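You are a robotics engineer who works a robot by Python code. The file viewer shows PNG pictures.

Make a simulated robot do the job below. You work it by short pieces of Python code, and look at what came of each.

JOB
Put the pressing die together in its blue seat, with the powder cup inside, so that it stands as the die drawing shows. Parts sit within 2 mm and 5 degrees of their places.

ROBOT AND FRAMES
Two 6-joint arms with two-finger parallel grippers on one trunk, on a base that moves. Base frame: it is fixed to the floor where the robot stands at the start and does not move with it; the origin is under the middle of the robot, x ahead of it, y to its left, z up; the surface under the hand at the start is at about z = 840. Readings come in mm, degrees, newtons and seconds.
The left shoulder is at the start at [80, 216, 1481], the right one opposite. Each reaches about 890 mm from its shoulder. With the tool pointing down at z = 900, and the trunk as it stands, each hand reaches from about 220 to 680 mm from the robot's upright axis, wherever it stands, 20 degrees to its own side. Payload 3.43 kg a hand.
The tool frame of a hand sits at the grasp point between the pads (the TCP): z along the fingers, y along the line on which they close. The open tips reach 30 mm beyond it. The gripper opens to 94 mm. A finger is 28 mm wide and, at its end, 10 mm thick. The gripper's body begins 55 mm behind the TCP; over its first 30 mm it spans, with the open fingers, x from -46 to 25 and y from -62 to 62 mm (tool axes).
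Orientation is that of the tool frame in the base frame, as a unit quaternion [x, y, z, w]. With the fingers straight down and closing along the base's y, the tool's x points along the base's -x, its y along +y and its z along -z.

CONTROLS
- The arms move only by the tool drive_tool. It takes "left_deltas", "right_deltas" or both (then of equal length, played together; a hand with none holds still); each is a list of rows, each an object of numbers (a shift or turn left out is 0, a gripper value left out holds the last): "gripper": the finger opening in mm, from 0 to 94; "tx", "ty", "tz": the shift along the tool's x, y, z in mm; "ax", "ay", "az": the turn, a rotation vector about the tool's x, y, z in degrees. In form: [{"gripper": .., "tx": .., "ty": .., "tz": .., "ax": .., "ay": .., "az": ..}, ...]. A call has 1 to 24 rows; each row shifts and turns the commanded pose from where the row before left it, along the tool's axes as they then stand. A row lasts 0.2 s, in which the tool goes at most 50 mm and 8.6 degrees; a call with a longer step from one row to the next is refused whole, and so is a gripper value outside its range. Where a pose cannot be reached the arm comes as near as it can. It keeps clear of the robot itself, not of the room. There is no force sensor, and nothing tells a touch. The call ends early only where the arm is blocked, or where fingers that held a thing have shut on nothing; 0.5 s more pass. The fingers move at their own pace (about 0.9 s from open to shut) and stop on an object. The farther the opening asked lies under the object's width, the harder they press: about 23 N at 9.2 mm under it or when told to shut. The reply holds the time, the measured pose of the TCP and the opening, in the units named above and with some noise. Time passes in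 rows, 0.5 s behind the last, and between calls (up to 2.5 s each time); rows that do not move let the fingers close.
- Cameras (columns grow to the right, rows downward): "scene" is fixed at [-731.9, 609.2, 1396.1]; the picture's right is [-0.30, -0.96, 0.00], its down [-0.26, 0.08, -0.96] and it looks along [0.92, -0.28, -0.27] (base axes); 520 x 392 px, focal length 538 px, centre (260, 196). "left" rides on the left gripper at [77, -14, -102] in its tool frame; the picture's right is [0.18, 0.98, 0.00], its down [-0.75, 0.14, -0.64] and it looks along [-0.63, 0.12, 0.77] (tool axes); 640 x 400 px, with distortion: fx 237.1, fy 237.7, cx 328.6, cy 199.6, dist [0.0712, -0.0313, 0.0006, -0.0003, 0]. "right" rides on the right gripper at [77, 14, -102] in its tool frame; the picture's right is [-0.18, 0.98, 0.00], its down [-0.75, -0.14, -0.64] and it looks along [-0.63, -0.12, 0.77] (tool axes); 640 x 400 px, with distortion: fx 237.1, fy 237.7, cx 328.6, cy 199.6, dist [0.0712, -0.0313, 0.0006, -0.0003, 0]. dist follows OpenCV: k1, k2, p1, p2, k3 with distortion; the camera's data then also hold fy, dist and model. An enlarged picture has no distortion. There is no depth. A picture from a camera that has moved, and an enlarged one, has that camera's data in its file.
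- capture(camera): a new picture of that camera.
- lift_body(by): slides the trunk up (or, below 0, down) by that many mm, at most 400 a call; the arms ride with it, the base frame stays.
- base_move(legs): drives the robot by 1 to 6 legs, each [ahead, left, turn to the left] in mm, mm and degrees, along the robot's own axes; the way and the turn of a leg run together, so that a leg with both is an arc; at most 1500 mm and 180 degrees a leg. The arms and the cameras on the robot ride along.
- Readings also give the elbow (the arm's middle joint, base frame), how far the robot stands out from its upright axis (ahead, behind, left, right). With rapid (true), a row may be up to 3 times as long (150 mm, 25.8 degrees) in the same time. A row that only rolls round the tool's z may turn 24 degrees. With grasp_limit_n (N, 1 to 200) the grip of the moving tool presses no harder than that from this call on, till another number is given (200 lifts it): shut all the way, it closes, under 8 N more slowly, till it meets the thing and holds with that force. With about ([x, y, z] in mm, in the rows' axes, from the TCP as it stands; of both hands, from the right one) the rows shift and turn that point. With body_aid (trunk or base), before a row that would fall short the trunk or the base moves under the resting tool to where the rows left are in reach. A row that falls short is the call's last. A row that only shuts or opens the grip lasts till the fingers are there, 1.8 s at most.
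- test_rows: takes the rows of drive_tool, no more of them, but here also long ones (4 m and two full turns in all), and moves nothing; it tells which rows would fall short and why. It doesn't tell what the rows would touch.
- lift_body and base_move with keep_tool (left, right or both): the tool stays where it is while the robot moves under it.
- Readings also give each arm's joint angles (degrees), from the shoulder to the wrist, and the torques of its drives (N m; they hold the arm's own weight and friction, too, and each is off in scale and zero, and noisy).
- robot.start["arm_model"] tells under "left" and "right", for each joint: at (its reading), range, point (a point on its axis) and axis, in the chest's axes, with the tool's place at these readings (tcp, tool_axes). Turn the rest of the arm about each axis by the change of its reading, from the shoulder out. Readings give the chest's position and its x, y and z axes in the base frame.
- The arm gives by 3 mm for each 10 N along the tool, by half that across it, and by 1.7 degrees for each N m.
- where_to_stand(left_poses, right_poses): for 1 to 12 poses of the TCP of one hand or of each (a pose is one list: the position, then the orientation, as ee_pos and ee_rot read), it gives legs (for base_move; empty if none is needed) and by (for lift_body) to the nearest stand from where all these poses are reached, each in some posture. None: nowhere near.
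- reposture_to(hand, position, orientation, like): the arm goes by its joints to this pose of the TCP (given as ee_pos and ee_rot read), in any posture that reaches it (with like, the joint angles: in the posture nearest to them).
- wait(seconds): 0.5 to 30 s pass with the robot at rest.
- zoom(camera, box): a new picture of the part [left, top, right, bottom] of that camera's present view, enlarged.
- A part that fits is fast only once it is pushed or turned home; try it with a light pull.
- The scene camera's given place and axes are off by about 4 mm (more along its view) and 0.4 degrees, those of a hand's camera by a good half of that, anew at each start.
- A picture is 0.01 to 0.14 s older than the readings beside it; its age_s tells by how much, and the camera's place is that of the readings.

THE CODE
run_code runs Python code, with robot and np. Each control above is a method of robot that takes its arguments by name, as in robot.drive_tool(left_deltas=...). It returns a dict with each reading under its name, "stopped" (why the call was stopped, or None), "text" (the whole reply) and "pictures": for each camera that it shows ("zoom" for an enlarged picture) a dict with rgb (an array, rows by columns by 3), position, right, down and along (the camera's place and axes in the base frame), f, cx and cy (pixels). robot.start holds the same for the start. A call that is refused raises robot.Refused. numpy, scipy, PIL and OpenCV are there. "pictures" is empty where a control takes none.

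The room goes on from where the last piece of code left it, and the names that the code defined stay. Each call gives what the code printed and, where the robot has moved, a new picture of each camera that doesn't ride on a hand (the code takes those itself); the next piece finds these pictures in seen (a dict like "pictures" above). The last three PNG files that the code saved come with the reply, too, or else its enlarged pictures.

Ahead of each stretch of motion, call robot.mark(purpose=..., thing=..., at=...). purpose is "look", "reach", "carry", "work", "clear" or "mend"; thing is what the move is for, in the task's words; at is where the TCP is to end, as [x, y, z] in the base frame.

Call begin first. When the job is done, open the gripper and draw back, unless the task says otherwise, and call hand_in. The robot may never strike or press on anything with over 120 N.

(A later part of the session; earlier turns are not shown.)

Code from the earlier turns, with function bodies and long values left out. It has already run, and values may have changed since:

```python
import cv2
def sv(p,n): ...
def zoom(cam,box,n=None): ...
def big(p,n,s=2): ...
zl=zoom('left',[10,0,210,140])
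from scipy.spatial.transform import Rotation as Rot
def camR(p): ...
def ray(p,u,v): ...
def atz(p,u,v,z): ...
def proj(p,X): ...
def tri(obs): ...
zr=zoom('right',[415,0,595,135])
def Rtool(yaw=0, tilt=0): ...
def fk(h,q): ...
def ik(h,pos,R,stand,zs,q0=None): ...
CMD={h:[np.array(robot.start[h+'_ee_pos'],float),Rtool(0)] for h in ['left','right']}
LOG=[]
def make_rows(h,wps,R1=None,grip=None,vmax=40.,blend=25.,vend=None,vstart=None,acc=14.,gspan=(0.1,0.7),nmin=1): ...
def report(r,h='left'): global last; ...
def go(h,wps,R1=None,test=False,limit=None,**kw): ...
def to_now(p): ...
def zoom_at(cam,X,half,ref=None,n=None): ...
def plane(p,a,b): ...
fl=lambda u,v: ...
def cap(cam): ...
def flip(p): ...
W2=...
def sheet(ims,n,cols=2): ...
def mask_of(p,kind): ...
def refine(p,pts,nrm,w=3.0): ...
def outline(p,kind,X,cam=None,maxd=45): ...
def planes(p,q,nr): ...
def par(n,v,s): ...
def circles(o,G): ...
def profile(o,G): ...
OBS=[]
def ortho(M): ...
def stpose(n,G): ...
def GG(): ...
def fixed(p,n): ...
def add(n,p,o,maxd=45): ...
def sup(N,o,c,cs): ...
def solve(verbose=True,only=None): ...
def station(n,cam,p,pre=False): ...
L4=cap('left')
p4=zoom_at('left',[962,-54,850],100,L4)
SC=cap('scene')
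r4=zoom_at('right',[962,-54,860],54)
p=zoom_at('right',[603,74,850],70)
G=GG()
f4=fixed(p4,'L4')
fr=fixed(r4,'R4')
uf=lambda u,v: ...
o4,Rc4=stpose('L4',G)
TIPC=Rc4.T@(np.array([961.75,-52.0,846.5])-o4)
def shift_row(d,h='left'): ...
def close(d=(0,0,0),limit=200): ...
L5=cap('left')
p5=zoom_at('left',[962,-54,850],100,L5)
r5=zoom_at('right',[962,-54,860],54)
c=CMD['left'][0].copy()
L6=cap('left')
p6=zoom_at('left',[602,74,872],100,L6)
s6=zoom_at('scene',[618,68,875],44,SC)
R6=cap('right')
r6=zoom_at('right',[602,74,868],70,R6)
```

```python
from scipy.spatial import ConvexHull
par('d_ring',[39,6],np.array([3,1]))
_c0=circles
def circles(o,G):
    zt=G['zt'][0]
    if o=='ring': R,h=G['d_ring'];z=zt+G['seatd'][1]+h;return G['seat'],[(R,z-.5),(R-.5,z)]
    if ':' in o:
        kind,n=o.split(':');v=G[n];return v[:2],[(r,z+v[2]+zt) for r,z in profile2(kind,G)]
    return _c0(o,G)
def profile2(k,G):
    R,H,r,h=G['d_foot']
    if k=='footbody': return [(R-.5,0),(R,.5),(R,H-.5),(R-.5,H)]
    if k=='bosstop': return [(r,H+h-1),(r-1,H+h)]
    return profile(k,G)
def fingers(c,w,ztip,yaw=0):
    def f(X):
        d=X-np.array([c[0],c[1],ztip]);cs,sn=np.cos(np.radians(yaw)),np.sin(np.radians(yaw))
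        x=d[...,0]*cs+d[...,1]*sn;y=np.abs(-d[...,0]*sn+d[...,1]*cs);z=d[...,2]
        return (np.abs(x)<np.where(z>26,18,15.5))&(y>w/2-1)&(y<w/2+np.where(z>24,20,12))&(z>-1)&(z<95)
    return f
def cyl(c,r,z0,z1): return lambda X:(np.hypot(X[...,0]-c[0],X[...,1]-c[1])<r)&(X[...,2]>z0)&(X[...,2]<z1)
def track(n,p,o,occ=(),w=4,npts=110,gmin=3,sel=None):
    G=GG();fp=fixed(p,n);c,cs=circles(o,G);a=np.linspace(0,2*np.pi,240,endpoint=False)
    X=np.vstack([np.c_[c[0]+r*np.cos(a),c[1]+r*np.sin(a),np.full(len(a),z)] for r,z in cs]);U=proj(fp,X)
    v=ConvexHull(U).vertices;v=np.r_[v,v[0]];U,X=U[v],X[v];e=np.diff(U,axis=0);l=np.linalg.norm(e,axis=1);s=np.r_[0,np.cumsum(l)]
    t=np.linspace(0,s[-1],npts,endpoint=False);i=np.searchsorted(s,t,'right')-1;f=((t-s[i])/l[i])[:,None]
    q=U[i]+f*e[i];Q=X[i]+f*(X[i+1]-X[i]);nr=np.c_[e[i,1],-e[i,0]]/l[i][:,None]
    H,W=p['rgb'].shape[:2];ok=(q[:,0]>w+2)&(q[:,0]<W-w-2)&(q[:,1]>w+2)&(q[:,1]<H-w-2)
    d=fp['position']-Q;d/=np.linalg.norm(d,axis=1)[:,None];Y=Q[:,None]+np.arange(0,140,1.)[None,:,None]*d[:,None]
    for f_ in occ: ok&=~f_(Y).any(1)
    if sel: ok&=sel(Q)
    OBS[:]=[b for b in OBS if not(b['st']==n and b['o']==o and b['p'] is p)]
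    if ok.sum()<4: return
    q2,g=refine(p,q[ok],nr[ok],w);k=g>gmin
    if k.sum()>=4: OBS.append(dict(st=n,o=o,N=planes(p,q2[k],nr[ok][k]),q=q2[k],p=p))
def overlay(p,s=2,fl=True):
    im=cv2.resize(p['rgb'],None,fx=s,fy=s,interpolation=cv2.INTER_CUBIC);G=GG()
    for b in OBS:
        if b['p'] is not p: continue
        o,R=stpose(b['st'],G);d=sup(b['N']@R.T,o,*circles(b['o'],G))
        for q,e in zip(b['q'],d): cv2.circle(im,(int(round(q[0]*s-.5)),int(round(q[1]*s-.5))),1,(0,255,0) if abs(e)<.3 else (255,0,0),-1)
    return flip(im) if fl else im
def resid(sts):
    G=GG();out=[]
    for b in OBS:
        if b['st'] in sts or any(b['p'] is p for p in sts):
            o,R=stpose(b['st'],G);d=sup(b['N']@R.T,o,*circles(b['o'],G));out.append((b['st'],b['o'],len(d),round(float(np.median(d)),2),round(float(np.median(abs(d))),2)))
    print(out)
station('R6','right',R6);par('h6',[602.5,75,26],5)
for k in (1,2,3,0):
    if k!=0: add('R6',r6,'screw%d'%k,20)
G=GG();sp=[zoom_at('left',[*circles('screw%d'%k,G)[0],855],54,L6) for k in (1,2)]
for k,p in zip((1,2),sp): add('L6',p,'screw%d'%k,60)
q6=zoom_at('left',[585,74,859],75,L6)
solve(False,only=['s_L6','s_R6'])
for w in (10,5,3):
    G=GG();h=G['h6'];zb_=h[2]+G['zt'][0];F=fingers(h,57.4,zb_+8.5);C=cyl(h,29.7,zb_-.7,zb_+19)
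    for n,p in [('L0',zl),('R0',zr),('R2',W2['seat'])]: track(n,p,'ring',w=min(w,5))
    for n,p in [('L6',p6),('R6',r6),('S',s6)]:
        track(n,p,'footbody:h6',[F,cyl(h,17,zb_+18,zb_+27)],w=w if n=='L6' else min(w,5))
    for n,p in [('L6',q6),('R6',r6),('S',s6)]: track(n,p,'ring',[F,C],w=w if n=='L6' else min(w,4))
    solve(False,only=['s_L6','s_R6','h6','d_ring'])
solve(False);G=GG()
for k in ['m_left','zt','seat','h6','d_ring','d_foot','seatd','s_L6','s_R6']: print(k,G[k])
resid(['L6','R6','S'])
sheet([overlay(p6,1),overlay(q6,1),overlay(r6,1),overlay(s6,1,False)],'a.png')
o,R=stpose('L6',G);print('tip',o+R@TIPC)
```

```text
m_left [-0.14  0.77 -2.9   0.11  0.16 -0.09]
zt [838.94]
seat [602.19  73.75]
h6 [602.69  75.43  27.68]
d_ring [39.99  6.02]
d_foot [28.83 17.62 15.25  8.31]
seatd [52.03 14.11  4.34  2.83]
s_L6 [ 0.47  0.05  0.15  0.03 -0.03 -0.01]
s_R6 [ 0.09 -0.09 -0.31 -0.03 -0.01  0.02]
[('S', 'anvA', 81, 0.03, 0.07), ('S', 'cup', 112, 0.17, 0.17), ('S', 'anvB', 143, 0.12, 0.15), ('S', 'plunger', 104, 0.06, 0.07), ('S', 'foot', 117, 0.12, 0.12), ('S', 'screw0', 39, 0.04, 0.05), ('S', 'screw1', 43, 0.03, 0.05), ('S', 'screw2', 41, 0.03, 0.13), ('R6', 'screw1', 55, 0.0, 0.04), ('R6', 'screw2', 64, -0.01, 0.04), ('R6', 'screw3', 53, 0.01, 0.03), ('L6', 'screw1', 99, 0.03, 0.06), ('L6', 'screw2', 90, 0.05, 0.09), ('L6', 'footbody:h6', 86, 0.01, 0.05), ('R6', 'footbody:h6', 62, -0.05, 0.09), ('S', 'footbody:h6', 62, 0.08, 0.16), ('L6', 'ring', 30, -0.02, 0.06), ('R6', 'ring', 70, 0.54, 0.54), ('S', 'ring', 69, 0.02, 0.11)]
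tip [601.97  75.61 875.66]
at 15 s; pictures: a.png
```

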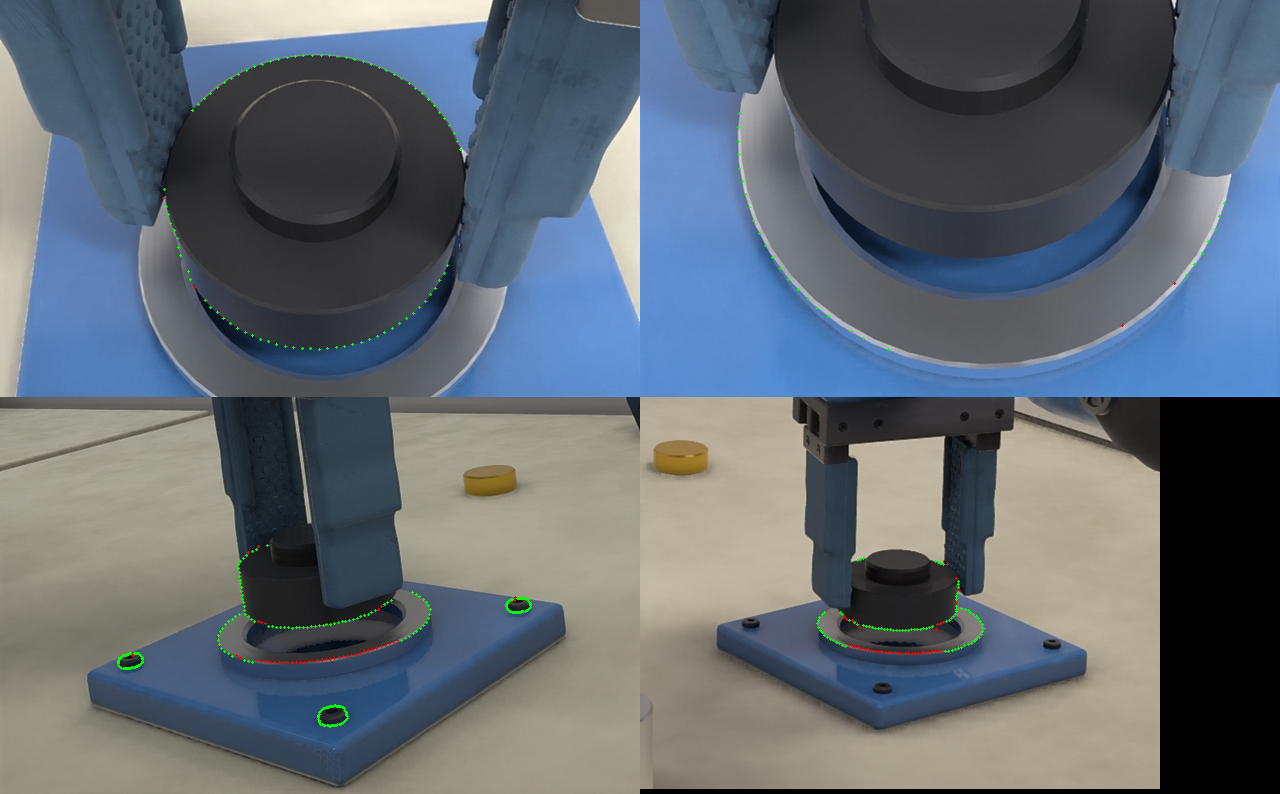

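```python
OBS[:]=[b for b in OBS if not(b['o']=='ring' and b['st'] in('R6','S','R2'))]
c=CMD['left'][0].copy();t=c+[-0.5,-1.7,-13.8]
robot.mark(purpose='carry',thing='foot',at=[float(x) for x in t])
go('left',[c+[-0.5,-1.7,-4],t],vmax=4,acc=2,vstart=3,vend=1.5,blend=1.5)
def seatviews(n,z,half=100):
    L=cap('left');R=cap('right');station('L'+n,'left',L);station('R'+n,'right',R);G=GG()
    v=dict(n=n,L=L,R=R,p=zoom_at('left',[600,74,z],half,L),s=zoom_at('scene',[618,68,z],44,SC),r=zoom_at('right',[602,74,862],70,R),rz=zoom_at('right',[602,74,z],54,R))
    for k in (1,2,3): add('R'+n,v['r'],'screw%d'%k,20)
    for k in (1,2): add('L'+n,zoom_at('left',[*circles('screw%d'%k,G)[0],855],54,L),'screw%d'%k,70)
    solve(False,only=['s_L'+n,'s_R'+n]);return v
def tipof(n):
    o,R=stpose(n,GG());return o+R@TIPC
v7=seatviews('7',866);tp=tipof('L7');print('tip',tp)
par('h7',[tp[0]+.7,tp[1]-.2,tp[2]-9-G['zt'][0]],5)
for w in (5,3):
    G=GG();h=G['h7'];zb_=h[2]+G['zt'][0];F=fingers(h,57.4,zb_+8.5)
    for n,p in [('L7',v7['p']),('R7',v7['rz']),('S',v7['s'])]: track(n,p,'footbody:h7',[F,cyl(h,17,zb_+18,zb_+27)],w=w,sel=lambda Q:Q[:,2]>zb_+9)
    solve(False,only=['h7'])
print(GG()['h7'],G['seat']);resid(['L7','R7',v7['s']])
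sheet([overlay(v7['p'],1),overlay(v7['rz'],1),overlay(v7['s'],1,False)],'a.png')
```

```text
t 16.0 stopped None | cmd [602.1  70.7 892.2] pos [602.5  71.2 892. ] rot err [0.11 0.   0.  ] w 57.4 chest [261.7, -97.5, 1425.4]
   q [18.3, -26.4, 0.0, 125.5, -0.1, -99.1, 1.8] tau [1.74, 1.01, -0.24, 6.85, 0.01, -0.19, -0.13]
tip [600.84  73.09 862.13]
[601.44  72.81  14.45] [602.19  73.75]
[('R7', 'screw1', 53, 0.03, 0.04), ('R7', 'screw2', 65, -0.01, 0.04), ('R7', 'screw3', 52, 0.0, 0.05), ('L7', 'screw1', 107, 0.07, 0.08), ('L7', 'screw2', 97, 0.12, 0.13), ('L7', 'footbody:h7', 45, 0.05, 0.07), ('R7', 'footbody:h7', 14, 0.11, 0.18), ('S', 'footbody:h7', 12, -0.1, 0.14)]
at 16 s; pictures: scene, a.png
```

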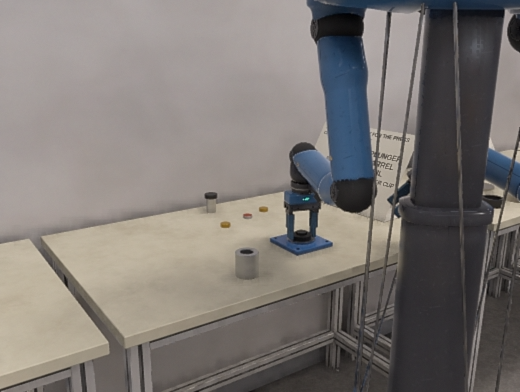

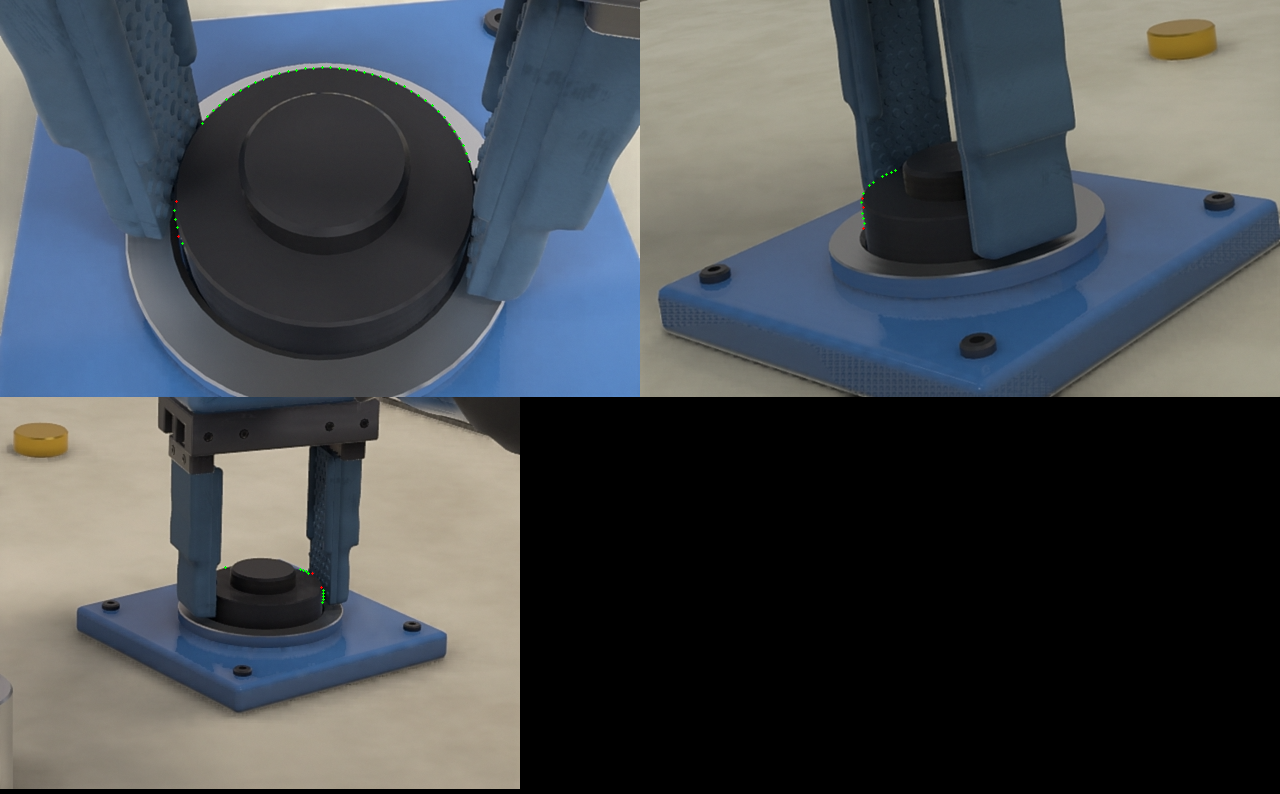

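```python
def nudge(d,n=1,**ex):
    d=np.array(d,float);r=robot.drive_tool(left_deltas=[shift_row(d/n)]*n,**ex);CMD['left'][0]=CMD['left'][0]+d;report(r);return r
robot.mark(purpose='carry',thing='foot',at=[602.8,71.6,892.2])
nudge([0.7,0.9,0.0])
v8=seatviews('8',866);tp=tipof('L8');print('tip',tp)
par('h8',[tp[0]+.7,tp[1]-.2,tp[2]-9-G['zt'][0]],5)
for w in (5,3):
    G=GG();h=G['h8'];zb_=h[2]+G['zt'][0];F=fingers(h,57.4,zb_+8.5)
    for n,p in [('L8',v8['p']),('R8',v8['rz']),('S',v8['s'])]: track(n,p,'footbody:h8',[F,cyl(h,17,zb_+18,zb_+27)],w=w,sel=lambda Q:Q[:,2]>zb_+9)
    solve(False,only=['h8'])
print(GG()['h8'],G['seat']);resid(['L8','R8',v8['s']])
sheet([overlay(v8['p'],1),overlay(v8['rz'],1)],'a.png')
```

```text
t 16.5 stopped None | cmd [602.8  71.6 892.2] pos [602.1  71.9 892.3] rot err [0.11 0.   0.  ] w 57.4 chest [261.5, -98.1, 1425.4]
   q [18.7, -26.4, 0.0, 125.5, -0.1, -99.0, 1.4] tau [0.71, 0.34, -0.35, 6.15, -0.39, -0.39, -0.03]
tip [600.57  73.73 862.26]
[601.32  73.52  14.41] [602.19  73.75]
[('R8', 'screw1', 53, 0.02, 0.07), ('R8', 'screw2', 65, -0.02, 0.05), ('R8', 'screw3', 54, -0.03, 0.06), ('L8', 'screw1', 105, 0.1, 0.11), ('L8', 'screw2', 94, 0.09, 0.09), ('L8', 'footbody:h8', 46, 0.04, 0.06), ('R8', 'footbody:h8', 13, 0.09, 0.1), ('S', 'footbody:h8', 12, -0.11, 0.13)]
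at 17 s; pictures: scene, a.png
```

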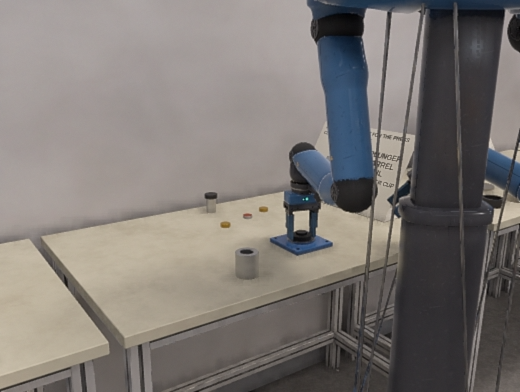

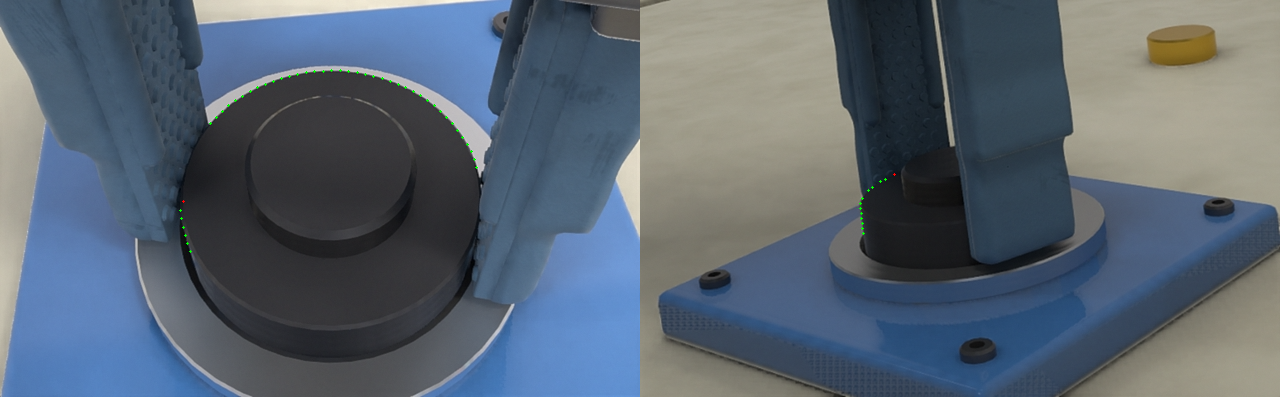

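```python
robot.mark(purpose='carry',thing='foot',at=[603.5,71.7,892.2])
d=np.array([0.7,0.1,0.]);r=robot.drive_tool(left_deltas=[shift_row(d),{'tz':0.},dict(gripper=68.)]);CMD['left'][0]=CMD['left'][0]+d;report(r)
v9=seatviews('9',866);tp=tipof('L9');print('tip',tp)
par('F',[602,73.6,14.1],np.array([5,5,1]))
v9['pb']=zoom_at('left',[602,74,876],54,v9['L'])
for w in (6,4,3):
    G=GG();h=G['F'];zb_=h[2]+G['zt'][0];F=fingers(tp,68,tp[2])
    for n,p in [('L9',v9['p']),('R9',v9['rz']),('S',v9['s'])]: track(n,p,'footbody:F',[F,cyl(h,17,zb_+18,zb_+27)],w=w,sel=lambda Q:Q[:,2]>zb_+9)
    solve(False,only=['F'])
print(GG()['F'],G['seat']);resid(['L9','R9',v9['s']])
sheet([overlay(v9['p'],1),overlay(v9['rz'],1),np.clip(flip(v9['pb'])*2.,0,255).astype(np.uint8)],'a.png')
```

```text
t 17.7 stopped None | cmd [603.5  71.7 892.2] pos [603.   71.9 890.9] rot err [0.11 0.   0.  ] w 67.6 chest [261.5, -97.8, 1425.3]
   q [18.6, -26.4, 0.0, 125.2, -0.1, -98.8, 1.5] tau [0.97, -0.13, -0.11, 6.99, -0.22, -0.1, -0.07]
tip [600.57  73.95 860.81]
[601.21  73.66  14.43] [602.19  73.75]
[('R9', 'screw1', 53, 0.01, 0.06), ('R9', 'screw2', 65, -0.03, 0.04), ('R9', 'screw3', 52, -0.01, 0.06), ('L9', 'screw1', 105, 0.06, 0.08), ('L9', 'screw2', 97, 0.09, 0.11), ('L9', 'footbody:F', 61, 0.04, 0.06), ('R9', 'footbody:F', 14, 0.05, 0.09), ('S', 'footbody:F', 23, -0.07, 0.09)]
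at 18 s; pictures: scene, a.png
```

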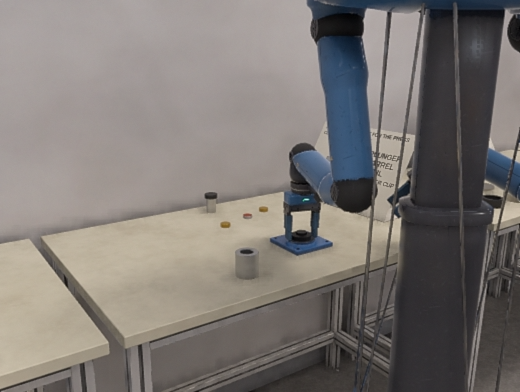

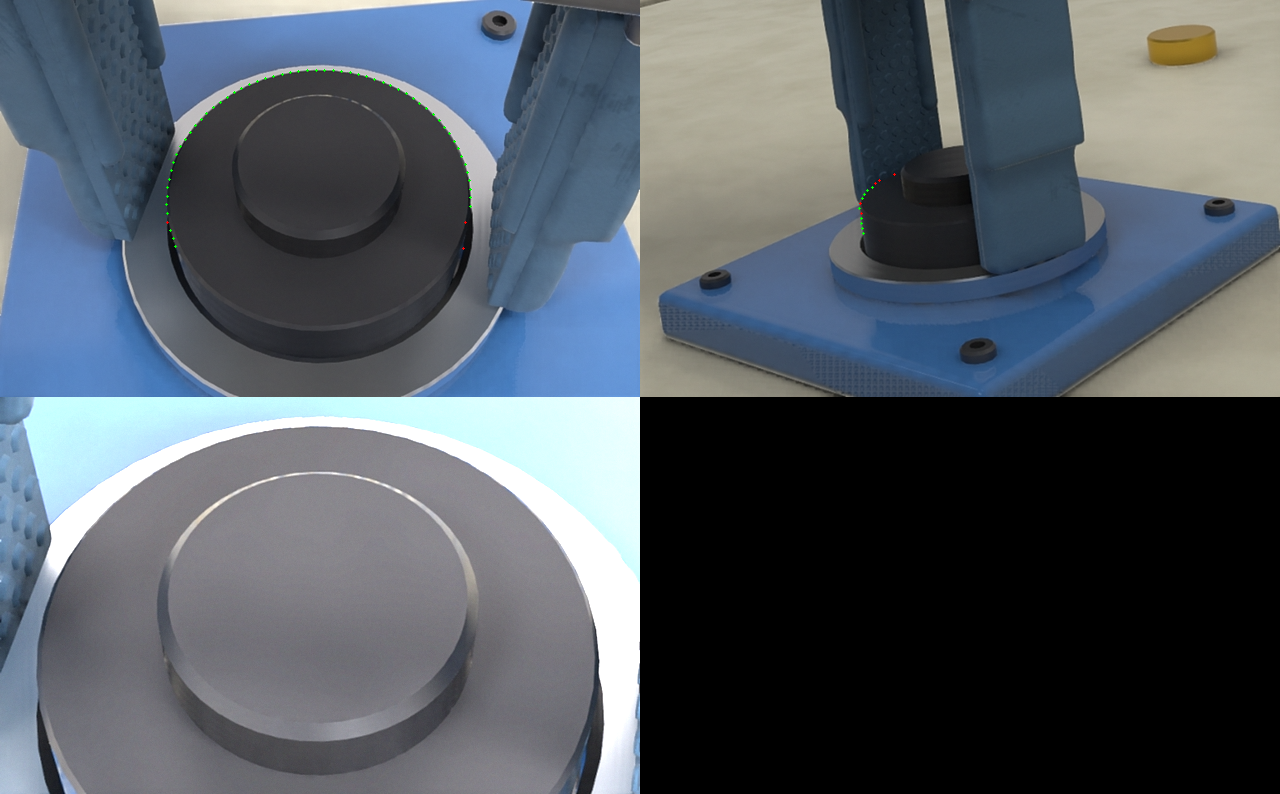

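```python
G=GG();t=np.array([G['anvA'][0]+1.5,G['anvA'][1]-2.0,874.0]);c=CMD['left'][0].copy()
robot.mark(purpose='reach',thing='anvil',at=[float(x) for x in t])
go('left',[c+[0,0,48],[t[0],t[1],c[2]+40],t],grip=56,gspan=(.45,1),vmax=40,acc=9,blend=[22,28])
def pickviews(n,o,z,half=64):
    L=cap('left');station('L'+n,'left',L);G=GG()
    v=dict(L=L,p=zoom_at('left',[*G[o],z],half,L),r=zoom_at('right',[*G[o],z],54),s=zoom_at('scene',[*G[o],z],44,fixed(SC,'S')))
    return v
v10=pickviews('10','anvA',845);add('L10',v10['p'],'anvA',90);solve(False,only=['s_L10']);print('tip',tipof('L10'),'anvil',GG()['anvA']);resid(['L10'])
sheet([overlay(v10['p'],1),flip(v10['r']),v10['s']],'a.png')
```

```text
t 20.8 stopped None | cmd [813.64 241.94 874.  ] pos [814.3 243.4 872.4] rot err [ 0.   -0.11  0.  ] w 56.2 chest [261.7, -97.6, 1425.3]
   q [42.5, 12.7, 0.0, 83.6, 0.1, -96.2, -22.4] tau [0.87, 12.06, -0.31, 6.81, -0.17, -0.11, -0.07]
tip [812.33 244.64 842.35] anvil [812.14 243.94]
[('L10', 'anvA', 87, -0.0, 0.07)]
at 21 s; pictures: scene, a.png
```

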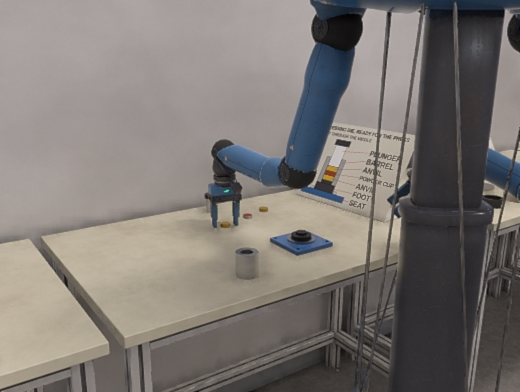

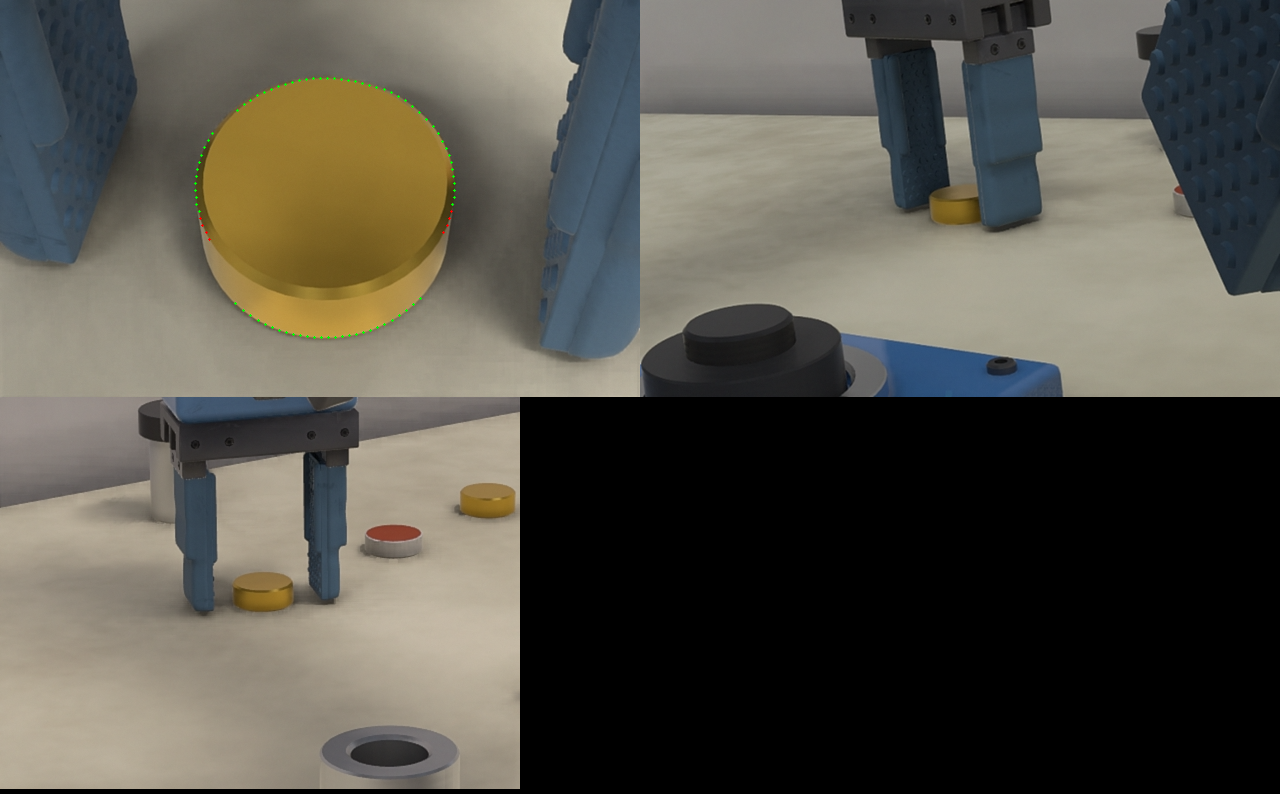

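```python
r=close(limit=14)
assert 28<r['left_width']<33
robot.mark(purpose='carry',thing='anvil',at=[602.4,71.3,913.5])
c=CMD['left'][0].copy()
go('left',[c+[0,0,62],[602.6,71.3,942],[602.6,71.3,917.5]],vmax=36,acc=7,blend=[35,22],vend=2)
v11=seatviews('11',884,70);tp=tipof('L11');print('tip',tp)
sheet([flip(v11['p']),flip(v11['rz']),v11['s']],'a.png')
```

```text
t 22.7 stopped None | cmd [813.64 241.94 874.  ] pos [813.8 243.7 872.3] rot err [-0.11  0.   -0.11] w 31.0 chest [261.7, -97.6, 1425.3]
   q [42.6, 12.6, 0.0, 83.7, 0.1, -96.3, -22.4] tau [0.94, 13.1, -0.11, 7.11, -0.2, -0.11, -0.08]
t 25.8 stopped None | cmd [602.6  71.3 917.5] pos [603.5  70.9 918. ] rot err [-0.11  0.    0.  ] w 31.0 chest [261.6, -97.7, 1425.3]
   q [18.6, -25.9, 0.0, 129.7, 0.1, -103.7, 1.6] tau [0.39, 0.09, -0.22, 7.25, -0.23, -0.09, -0.07]
tip [601.98  73.16 887.06]
at 26 s; pictures: scene, a.png
```

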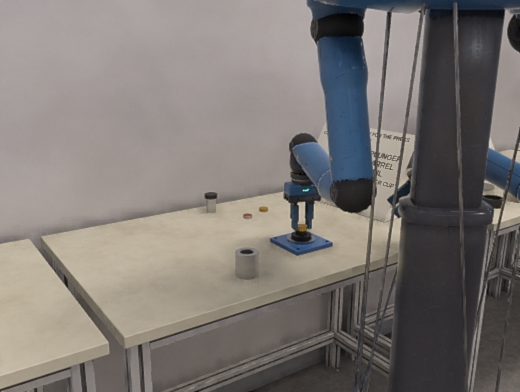

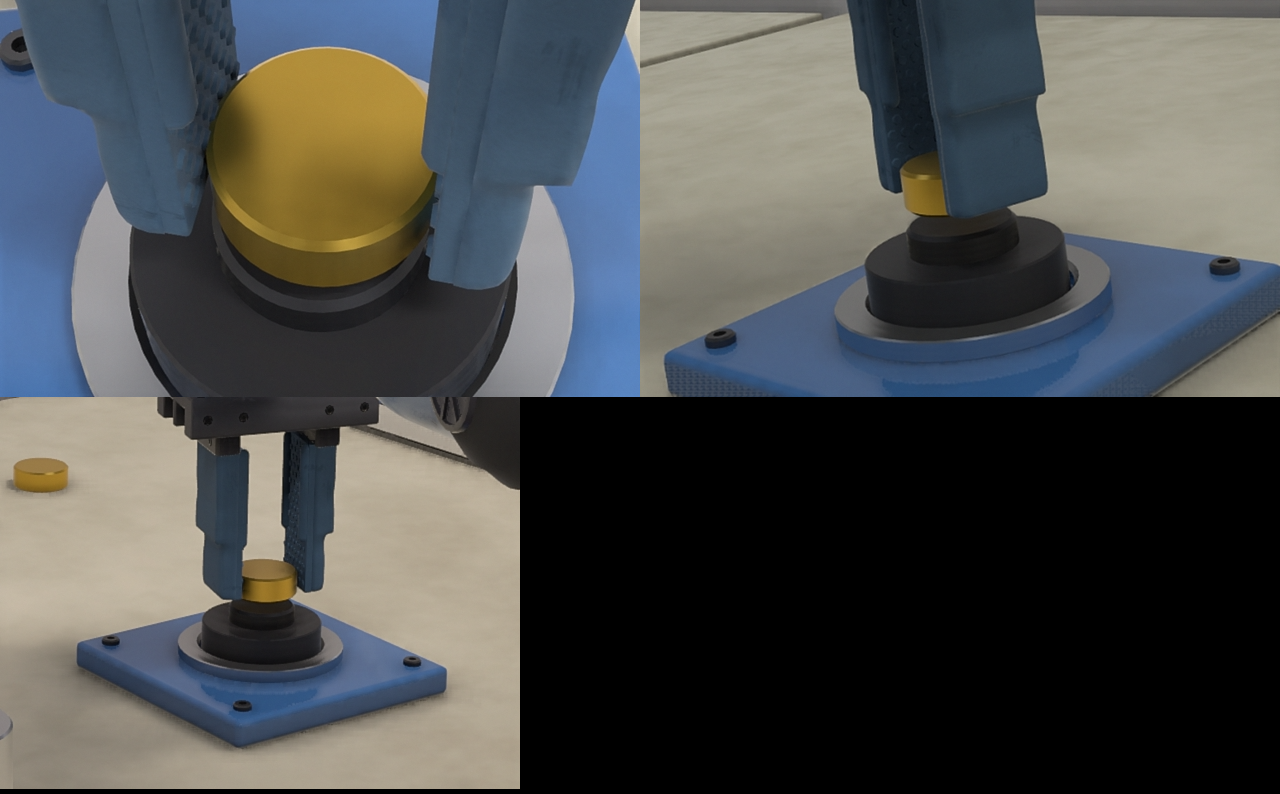

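```python
def fit_held(v,kind,name,dz,w_,hh,ws=(8,4,3),occ=(),sel=None,x0=None):
    n=v['n'];tp=tipof('L'+n);zt=GG()['zt'][0]
    par(name,x0 if x0 is not None else [tp[0],tp[1]-.2,tp[2]-dz-zt],5)
    for w in ws:
        F=fingers(tp-[0,.2,0],w_,tp[2])
        for s,p in [('L'+n,v['p']),('R'+n,v['rz']),('S',v['s'])]: track(s,p,kind+':'+name,[F]+list(occ),w=w if s[0]=='L' else min(w,4),sel=sel)
        solve(False,only=[name])
    return GG()[name]
h=fit_held(v11,'anv','h11',3.4,31,12)
G=GG();zt=G['zt'][0];Fz=zt+G['F'][2];tp=tipof('L11')
for w in (4,3):
    occ=[fingers(tp,31,tp[2]),cyl(G['F'],17.5,Fz+18,Fz+45)]
    for n,p in [('R11',v11['rz']),('S',v11['s'])]: track(n,p,'footbody:F',occ,w=w,sel=lambda Q:Q[:,2]>Fz+8,npts=220)
    track('L11',v11['p'],'ring',occ+[cyl(G['F'],30,Fz,Fz+19)],w=w,npts=200)
    solve(False)
G=GG()
for k in ['m_left','zt','seat','F','h11','d_foot','d_anv','seatd','s_L11','s_R11']: print(k,G[k])
print('offset',G['h11']-G['F']-[0,0,G['d_foot'][1]+G['d_foot'][3]]);resid(['L11','R11',v11['s']])
def crop(im,cx,cy,w,h,s): return cv2.resize(im[cy-h//2:cy+h//2,cx-w//2:cx+w//2],None,fx=s,fy=s,interpolation=cv2.INTER_CUBIC)
br=lambda im:(255*(im/255.)**0.6).astype(np.uint8)
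sheet([overlay(v11['p'],1),crop(br(overlay(v11['rz'],2)),650,440,640,396,1),crop(br(overlay(v11['s'],4,False)),1050,860,640,396,1)],'a.png')
```

```text
m_left [-0.7   0.61 -2.84  0.04  0.21 -0.07]
zt [839.12]
seat [602.32  73.41]
F [601.4   73.36  14.35]
h11 [601.59  72.54  45.93]
d_foot [28.79 17.64 15.24  8.25]
d_anv [15.88 11.72  0.75]
seatd [52.03 13.97  4.29  2.88]
s_L11 [-0.66 -0.62  0.46  0.02  0.03 -0.01]
s_R11 [ 0.48  0.83  0.06  0.   -0.03  0.02]
offset [ 0.19 -0.82  5.68]
[('R11', 'screw1', 50, -0.0, 0.09), ('R11', 'screw2', 64, -0.02, 0.04), ('R11', 'screw3', 52, -0.04, 0.06), ('L11', 'screw1', 93, 0.0, 0.08), ('L11', 'screw2', 85, 0.02, 0.08), ('L11', 'anv:h11', 73, -0.04, 0.05), ('R11', 'anv:h11', 34, 0.11, 0.11), ('S', 'anv:h11', 56, 0.16, 0.16), ('R11', 'footbody:F', 64, -0.04, 0.05), ('S', 'footbody:F', 58, -0.01, 0.11), ('L11', 'ring', 46, 0.01, 0.03)]
at 26 s; pictures: a.png
```

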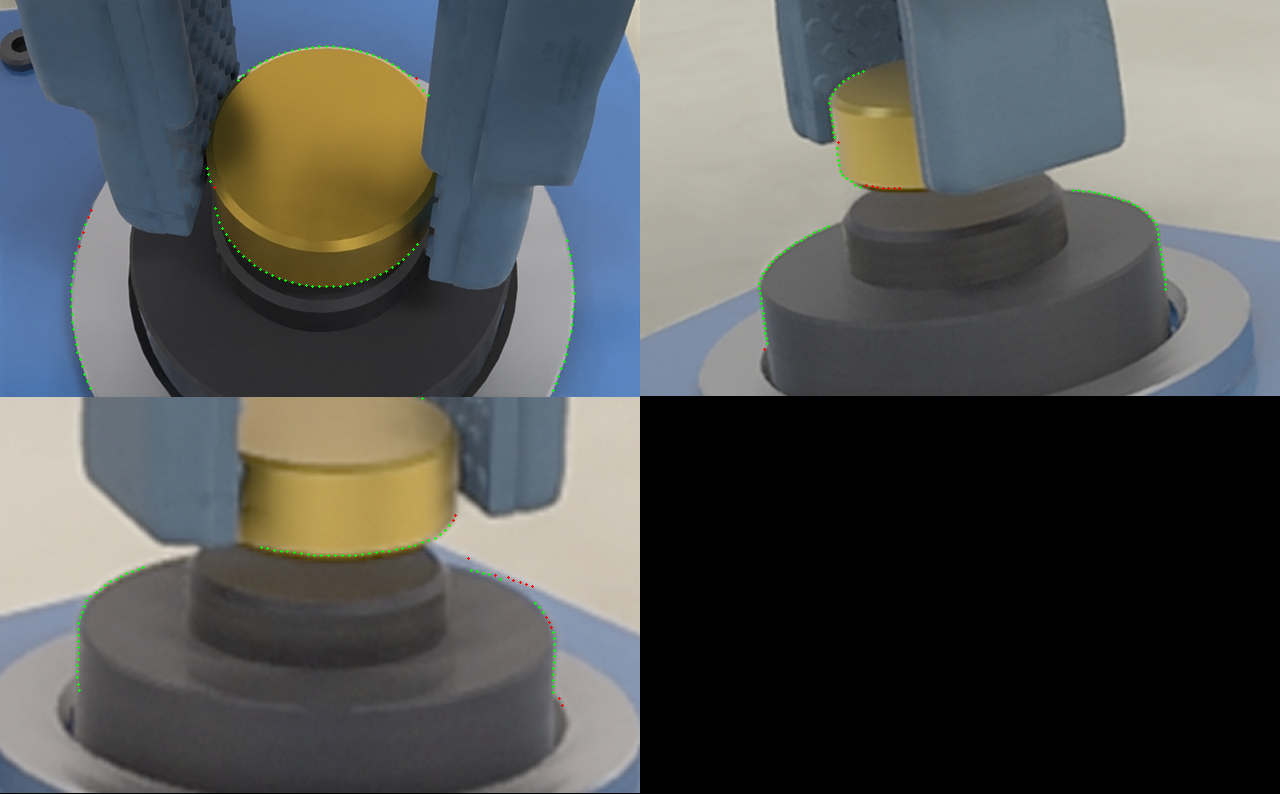

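```python
def offs(name,base,hh):
    G=GG();o=G[name]-np.array([*G['F'][:2],G[base][2]+hh]);print(name,G[name],'offset',o);return o
nudge([0.0,0.8,-4.8],2)
v12=seatviews('12',882,70);print('tip',tipof('L11'),tipof('L12'))
fit_held(v12,'anv','h12',2.6,31,12);offs('h12','F',25.9);resid(['L12','R12',v12['s']])
def show3(v,n='a.png'): sheet([overlay(v['p'],1),crop(br(overlay(v['rz'],2)),650,420,640,396,1),crop(br(overlay(v['s'],4,False)),1050,800,640,396,1)],n)
show3(v12)
```

```text
t 26.7 stopped None | cmd [602.6  72.1 912.7] pos [601.4  72.5 912.9] rot err [ 0.    0.   -0.11] w 31.0 chest [261.6, -97.7, 1425.3]
   q [19.0, -26.2, 0.0, 129.0, 0.0, -102.8, 1.1] tau [1.54, 0.32, -0.19, 7.42, -0.17, 0.0, -0.15]
tip [602.12  72.78 887.35] [601.03  73.94 882.81]
h12 [600.43  73.68  41.55] offset [-0.97  0.32  1.29]
[('R12', 'screw1', 52, -0.01, 0.05), ('R12', 'screw2', 63, -0.02, 0.03), ('R12', 'screw3', 51, -0.02, 0.05), ('L12', 'screw1', 94, 0.06, 0.09), ('L12', 'screw2', 88, 0.07, 0.11), ('L12', 'anv:h12', 65, -0.06, 0.08), ('R12', 'anv:h12', 35, 0.17, 0.17), ('S', 'anv:h12', 56, 0.16, 0.17)]
at 27 s; pictures: scene, a.png
```

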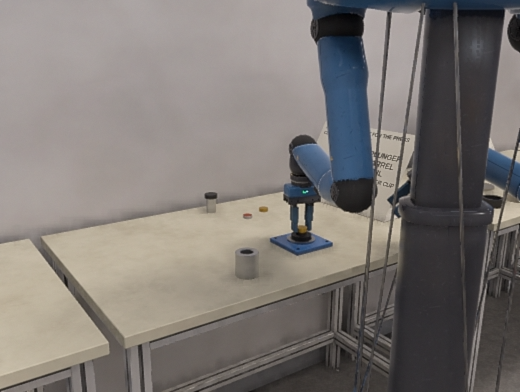

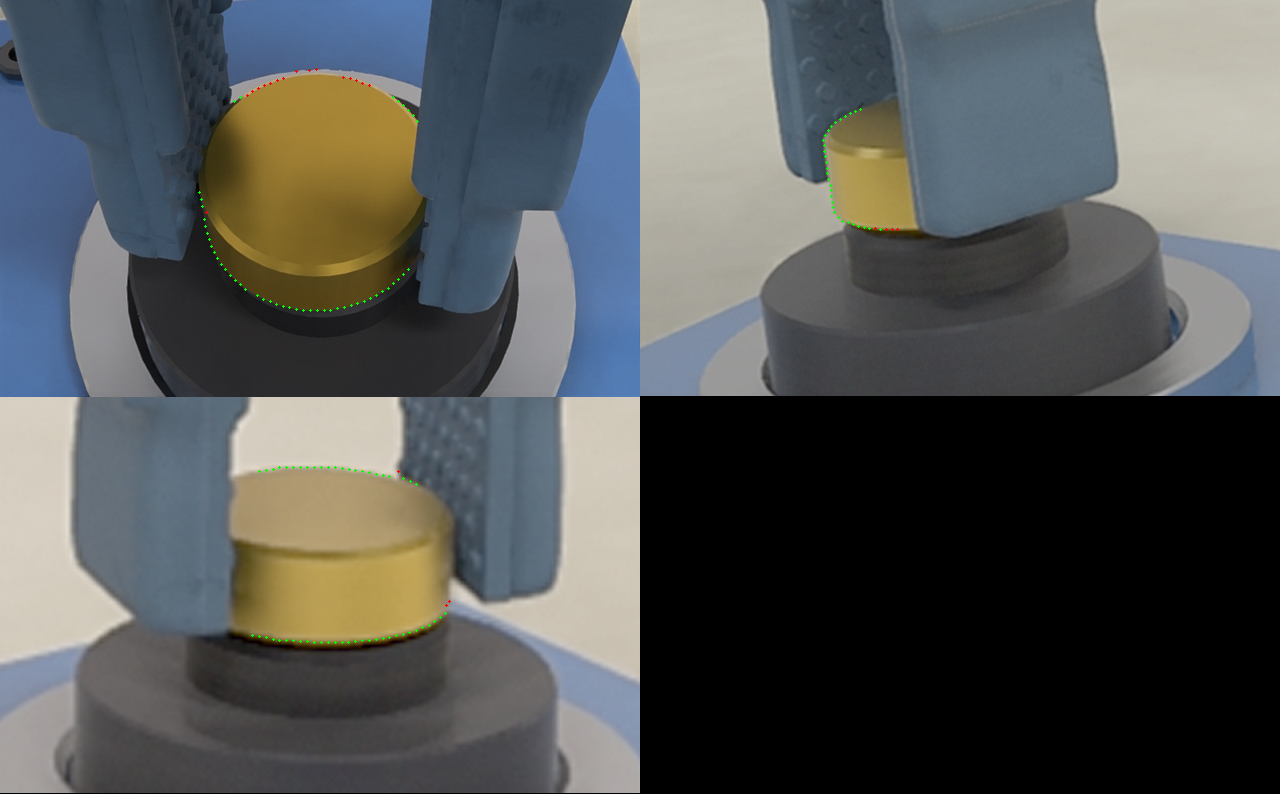

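```python
r=robot.wait(seconds=1.0);report(r)
v13=seatviews('13',882,70);print('tip',tipof('L12'),tipof('L13'))
fit_held(v13,'anv','h13',2.2,31,12,ws=(4,3,2));offs('h13','F',25.9);resid(['L13','R13',v13['s']])
for h,c,r in LOG:
    if h=='left':
        p,R,_=fk('left',r['left_joint angles']);A=np.array(r['chest axes']).T
        w=Rot.from_euler('z',-20.085,degrees=True).apply(p)+[261.6,-97.7,1425.3]
        print(r['t'],'cmd',c,'fk-cmd',w-c,'read-cmd',np.array(r['left_ee_pos'])-c)
```

```text
t 27.7 stopped None | cmd [602.6  72.1 912.7] pos [601.8  72.4 912.5] rot err [ 0.    0.   -0.11] w 31.0 chest [261.5, -97.7, 1425.3]
   q [19.0, -26.2, 0.0, 128.9, 0.0, -102.7, 1.2] tau [1.0, 0.59, -0.2, 6.85, -0.17, -0.08, -0.1]
tip [601.03  73.94 882.81] [600.88  74.02 882.2 ]
h13 [600.27  73.78  40.95] offset [-1.13  0.42  0.7 ]
[('R13', 'screw1', 51, 0.02, 0.06), ('R13', 'screw2', 66, -0.03, 0.03), ('R13', 'screw3', 54, -0.03, 0.05), ('L13', 'screw1', 94, 0.05, 0.09), ('L13', 'screw2', 86, 0.08, 0.1), ('L13', 'anv:h13', 57, -0.06, 0.06), ('R13', 'anv:h13', 35, 0.27, 0.27), ('S', 'anv:h13', 56, 0.14, 0.14)]
9.9 cmd [962.  -54.  878.5] fk-cmd [-0.36  1.58 -1.28] read-cmd [ 1.7  0.8 -0.9]
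11.3 cmd [962.6 -56.  879.7] fk-cmd [ 0.14  0.26 -0.58] read-cmd [ 1.1  0.7 -1.8]
15.0 cmd [602.6  72.4 906. ] fk-cmd [0.16 2.01 0.38] read-cmd [0.7 3.4 0.4]
16.0 cmd [602.1  70.7 892.2] fk-cmd [-0.28  1.05  0.92] read-cmd [ 0.4  0.5 -0.2]
16.5 cmd [602.8  71.6 892.2] fk-cmd [-0.59  1.48  0.92] read-cmd [-0.7  0.3  0.1]
17.7 cmd [603.5  71.7 892.2] fk-cmd [-1.59  1.05 -0.75] read-cmd [-0.5  0.2 -1.3]
20.8 cmd [813.64 241.94 874.  ] fk-cmd [-0.12  1.29 -0.79] read-cmd [ 0.66  1.46 -1.6 ]
22.7 cmd [813.64 241.94 874.  ] fk-cmd [-1.29  1.62 -0.99] read-cmd [ 0.16  1.76 -1.7 ]
25.8 cmd [602.6  71.3 917.5] fk-cmd [0.37 0.73 0.64] read-cmd [ 0.9 -0.4  0.5]
26.7 cmd [602.6  72.1 912.7] fk-cmd [-1.1   1.65  0.56] read-cmd [-1.2  0.4  0.2]
27.7 cmd [602.6  72.1 912.7] fk-cmd [-1.04  1.65  0.01] read-cmd [-0.8  0.3 -0.2]
at 28 s; pictures: scene, 207_zoom.png, 208_zoom.png, 209_zoom.png
```

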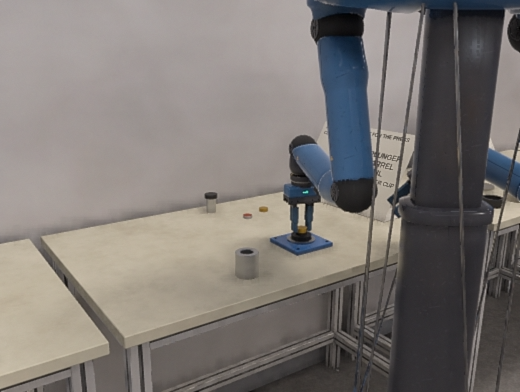

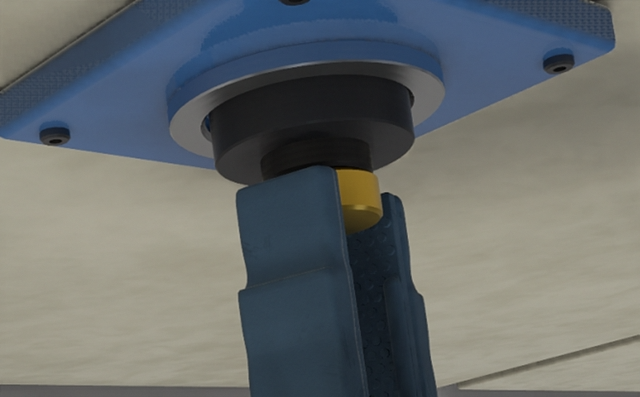

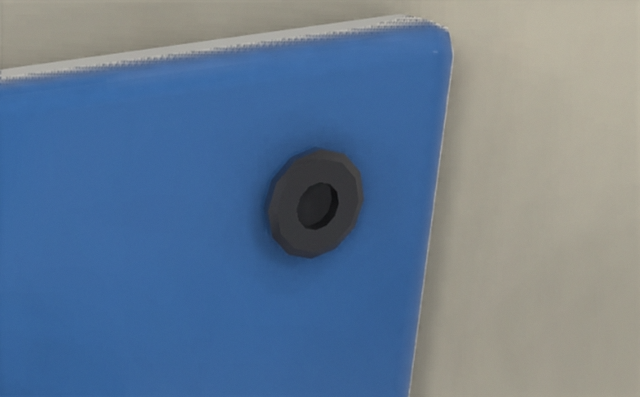

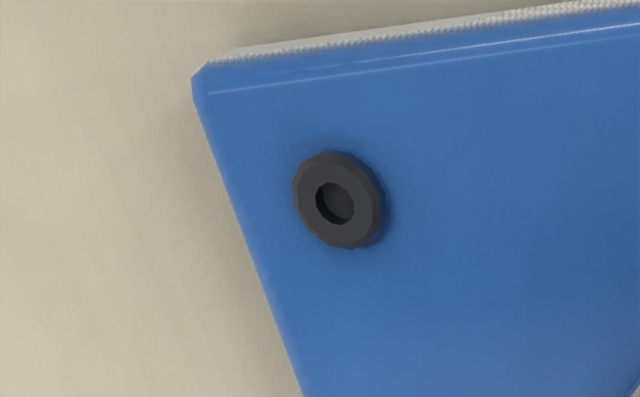

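```python
def nudge(d,n=1,rest=0,**ex):
    d=np.array(d,float);r=robot.drive_tool(left_deltas=[shift_row(d/n)]*n+[{'tz':0.}]*rest,**ex);CMD['left'][0]=CMD['left'][0]+d;report(r);return r
robot.mark(purpose='carry',thing='anvil',at=[603.9,71.7,912.7])
nudge([1.3,-0.4,1.0],1,rest=6)
v14=seatviews('14',882,70);print('tip',tipof('L14'),tipof('L14')-CMD['left'][0])
fit_held(v14,'anv','h14',2.2,31,12,ws=(4,3,2));offs('h14','F',25.9);resid(['L14','R14',v14['s']]);show3(v14)
```

```text
t 29.1 stopped None | cmd [603.9  71.7 913.7] pos [604.   72.7 914. ] rot err [ 0.    0.   -0.11] w 31.0 chest [261.5, -97.7, 1425.3]
   q [18.9, -26.0, 0.0, 128.9, 0.0, -102.9, 1.2] tau [1.16, 0.64, -0.06, 7.07, -0.18, -0.07, -0.06]
tip [601.9   73.81 882.57] [ -2.     2.11 -31.13]
h14 [601.33  73.44  41.48] offset [-0.07  0.08  1.22]
[('R14', 'screw1', 53, 0.0, 0.06), ('R14', 'screw2', 62, -0.02, 0.04), ('R14', 'screw3', 51, -0.01, 0.05), ('L14', 'screw1', 94, 0.06, 0.09), ('L14', 'screw2', 86, 0.11, 0.12), ('L14', 'anv:h14', 64, -0.08, 0.15), ('R14', 'anv:h14', 34, 0.2, 0.22), ('S', 'anv:h14', 56, 0.15, 0.15)]
at 29 s; pictures: scene, a.png
```

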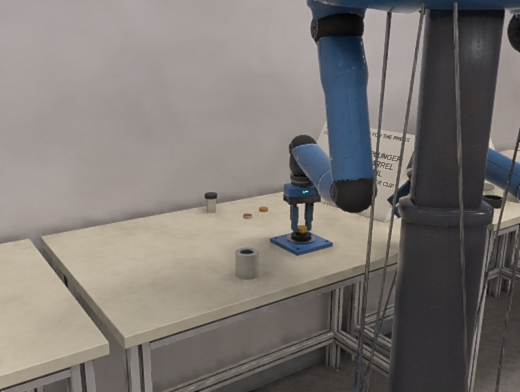

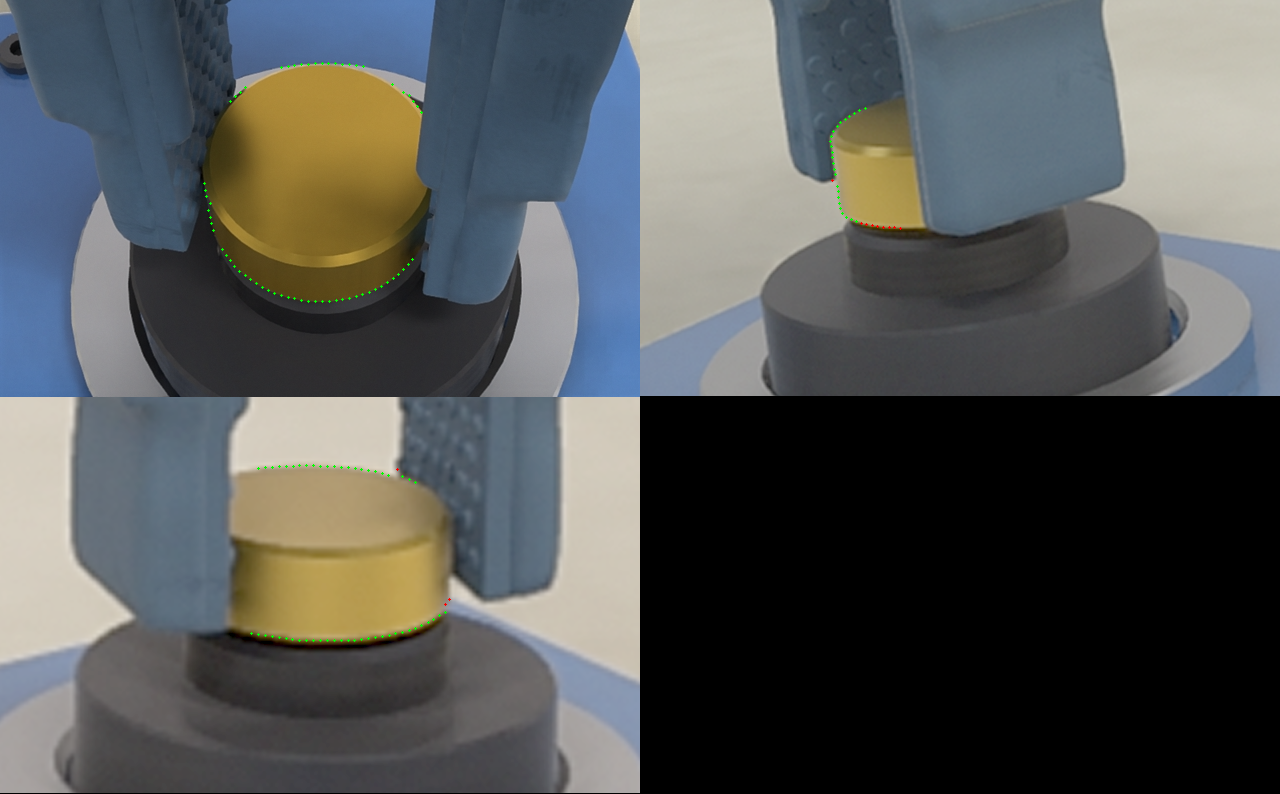

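```python
par('d_boss',[15.7,1.2],np.array([2,.4]))
def profile2(k,G):
    R,H,r,h=G['d_foot'];rb,cb=G['d_boss']
    if k=='footbody': return [(R-.5,0),(R,.5),(R,H-.5),(R-.5,H)]
    if k=='foottop': return [(R,H-.5),(R-.5,H)]
    if k=='boss': return [(rb,H),(rb,H+h-cb),(rb-cb,H+h)]
    if k=='bosstop': return [(rb,H+h-cb),(rb-cb,H+h)]
    if k=='cupbody': rr,hh=G['d_cup'];return [(G['r_cup'][0],0.3),(G['r_cup'][0],hh)]
    if k=='barrel': Rb,Hb=G['d_bar'][:2];return [(Rb-.8,0),(Rb,.8),(Rb,Hb-.8),(Rb-.8,Hb)]
    if k=='bartop': Rb,Hb=G['d_bar'][:2];return [(Rb,Hb-.8),(Rb-.8,Hb)]
    if k=='bore': Rb,Hb,ri,ci=G['d_bar'];return [(ri,Hb-ci)]
    if k=='shaft': rs=G['r_sh'][0];return [(rs-1.2,0),(rs,1.2),(rs,G['d_pl'][1])]
    return profile(k,G)
for w in (8,4,3):
    track('L9',v9['pb'],'boss:F',w=w,gmin=1.5);track('L9',v9['pb'],'bosstop:F',w=w,gmin=1.5,sel=lambda Q:Q[:,0]<595)
    solve(False,only=['d_boss','d_foot'])
G=GG();print(G['d_boss'],G['d_foot']);resid(['L9'])
def drawm(p,n,objs,s,fl=True):
    im=br(cv2.resize(p['rgb'],None,fx=s,fy=s,interpolation=cv2.INTER_CUBIC));G=GG();a=np.linspace(0,2*np.pi,60,endpoint=False)
    for o in objs:
        c,cs=circles(o,G)
        for r,z in cs:
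            for q in proj(fixed(p,n),np.c_[c[0]+r*np.cos(a),c[1]+r*np.sin(a),np.full(len(a),z)]): cv2.circle(im,(int(round(q[0]*s-.5)),int(round(q[1]*s-.5))),1,(255,0,255),-1)
    return flip(im) if fl else im
sheet([br(overlay(v9['pb'],1)),drawm(v14['p'],'L14',['boss:F','anv:h14'],1),crop(drawm(v14['rz'],'R14',['boss:F','anv:h14'],4),1250,880,640,396,1),crop(drawm(v14['s'],'S',['boss:F','anv:h14'],6,False),1575,1250,640,396,1)],'a.png')
```

```text
[16.03  1.3 ] [28.79 17.64 16.05  7.94]
[('L9', 'screw1', 105, 0.03, 0.07), ('L9', 'screw2', 97, 0.05, 0.08), ('L9', 'footbody:F', 61, 0.01, 0.05), ('L9', 'boss:F', 108, -0.01, 0.04), ('L9', 'bosstop:F', 43, -0.0, 0.05)]
at 29 s; pictures: a.png
```

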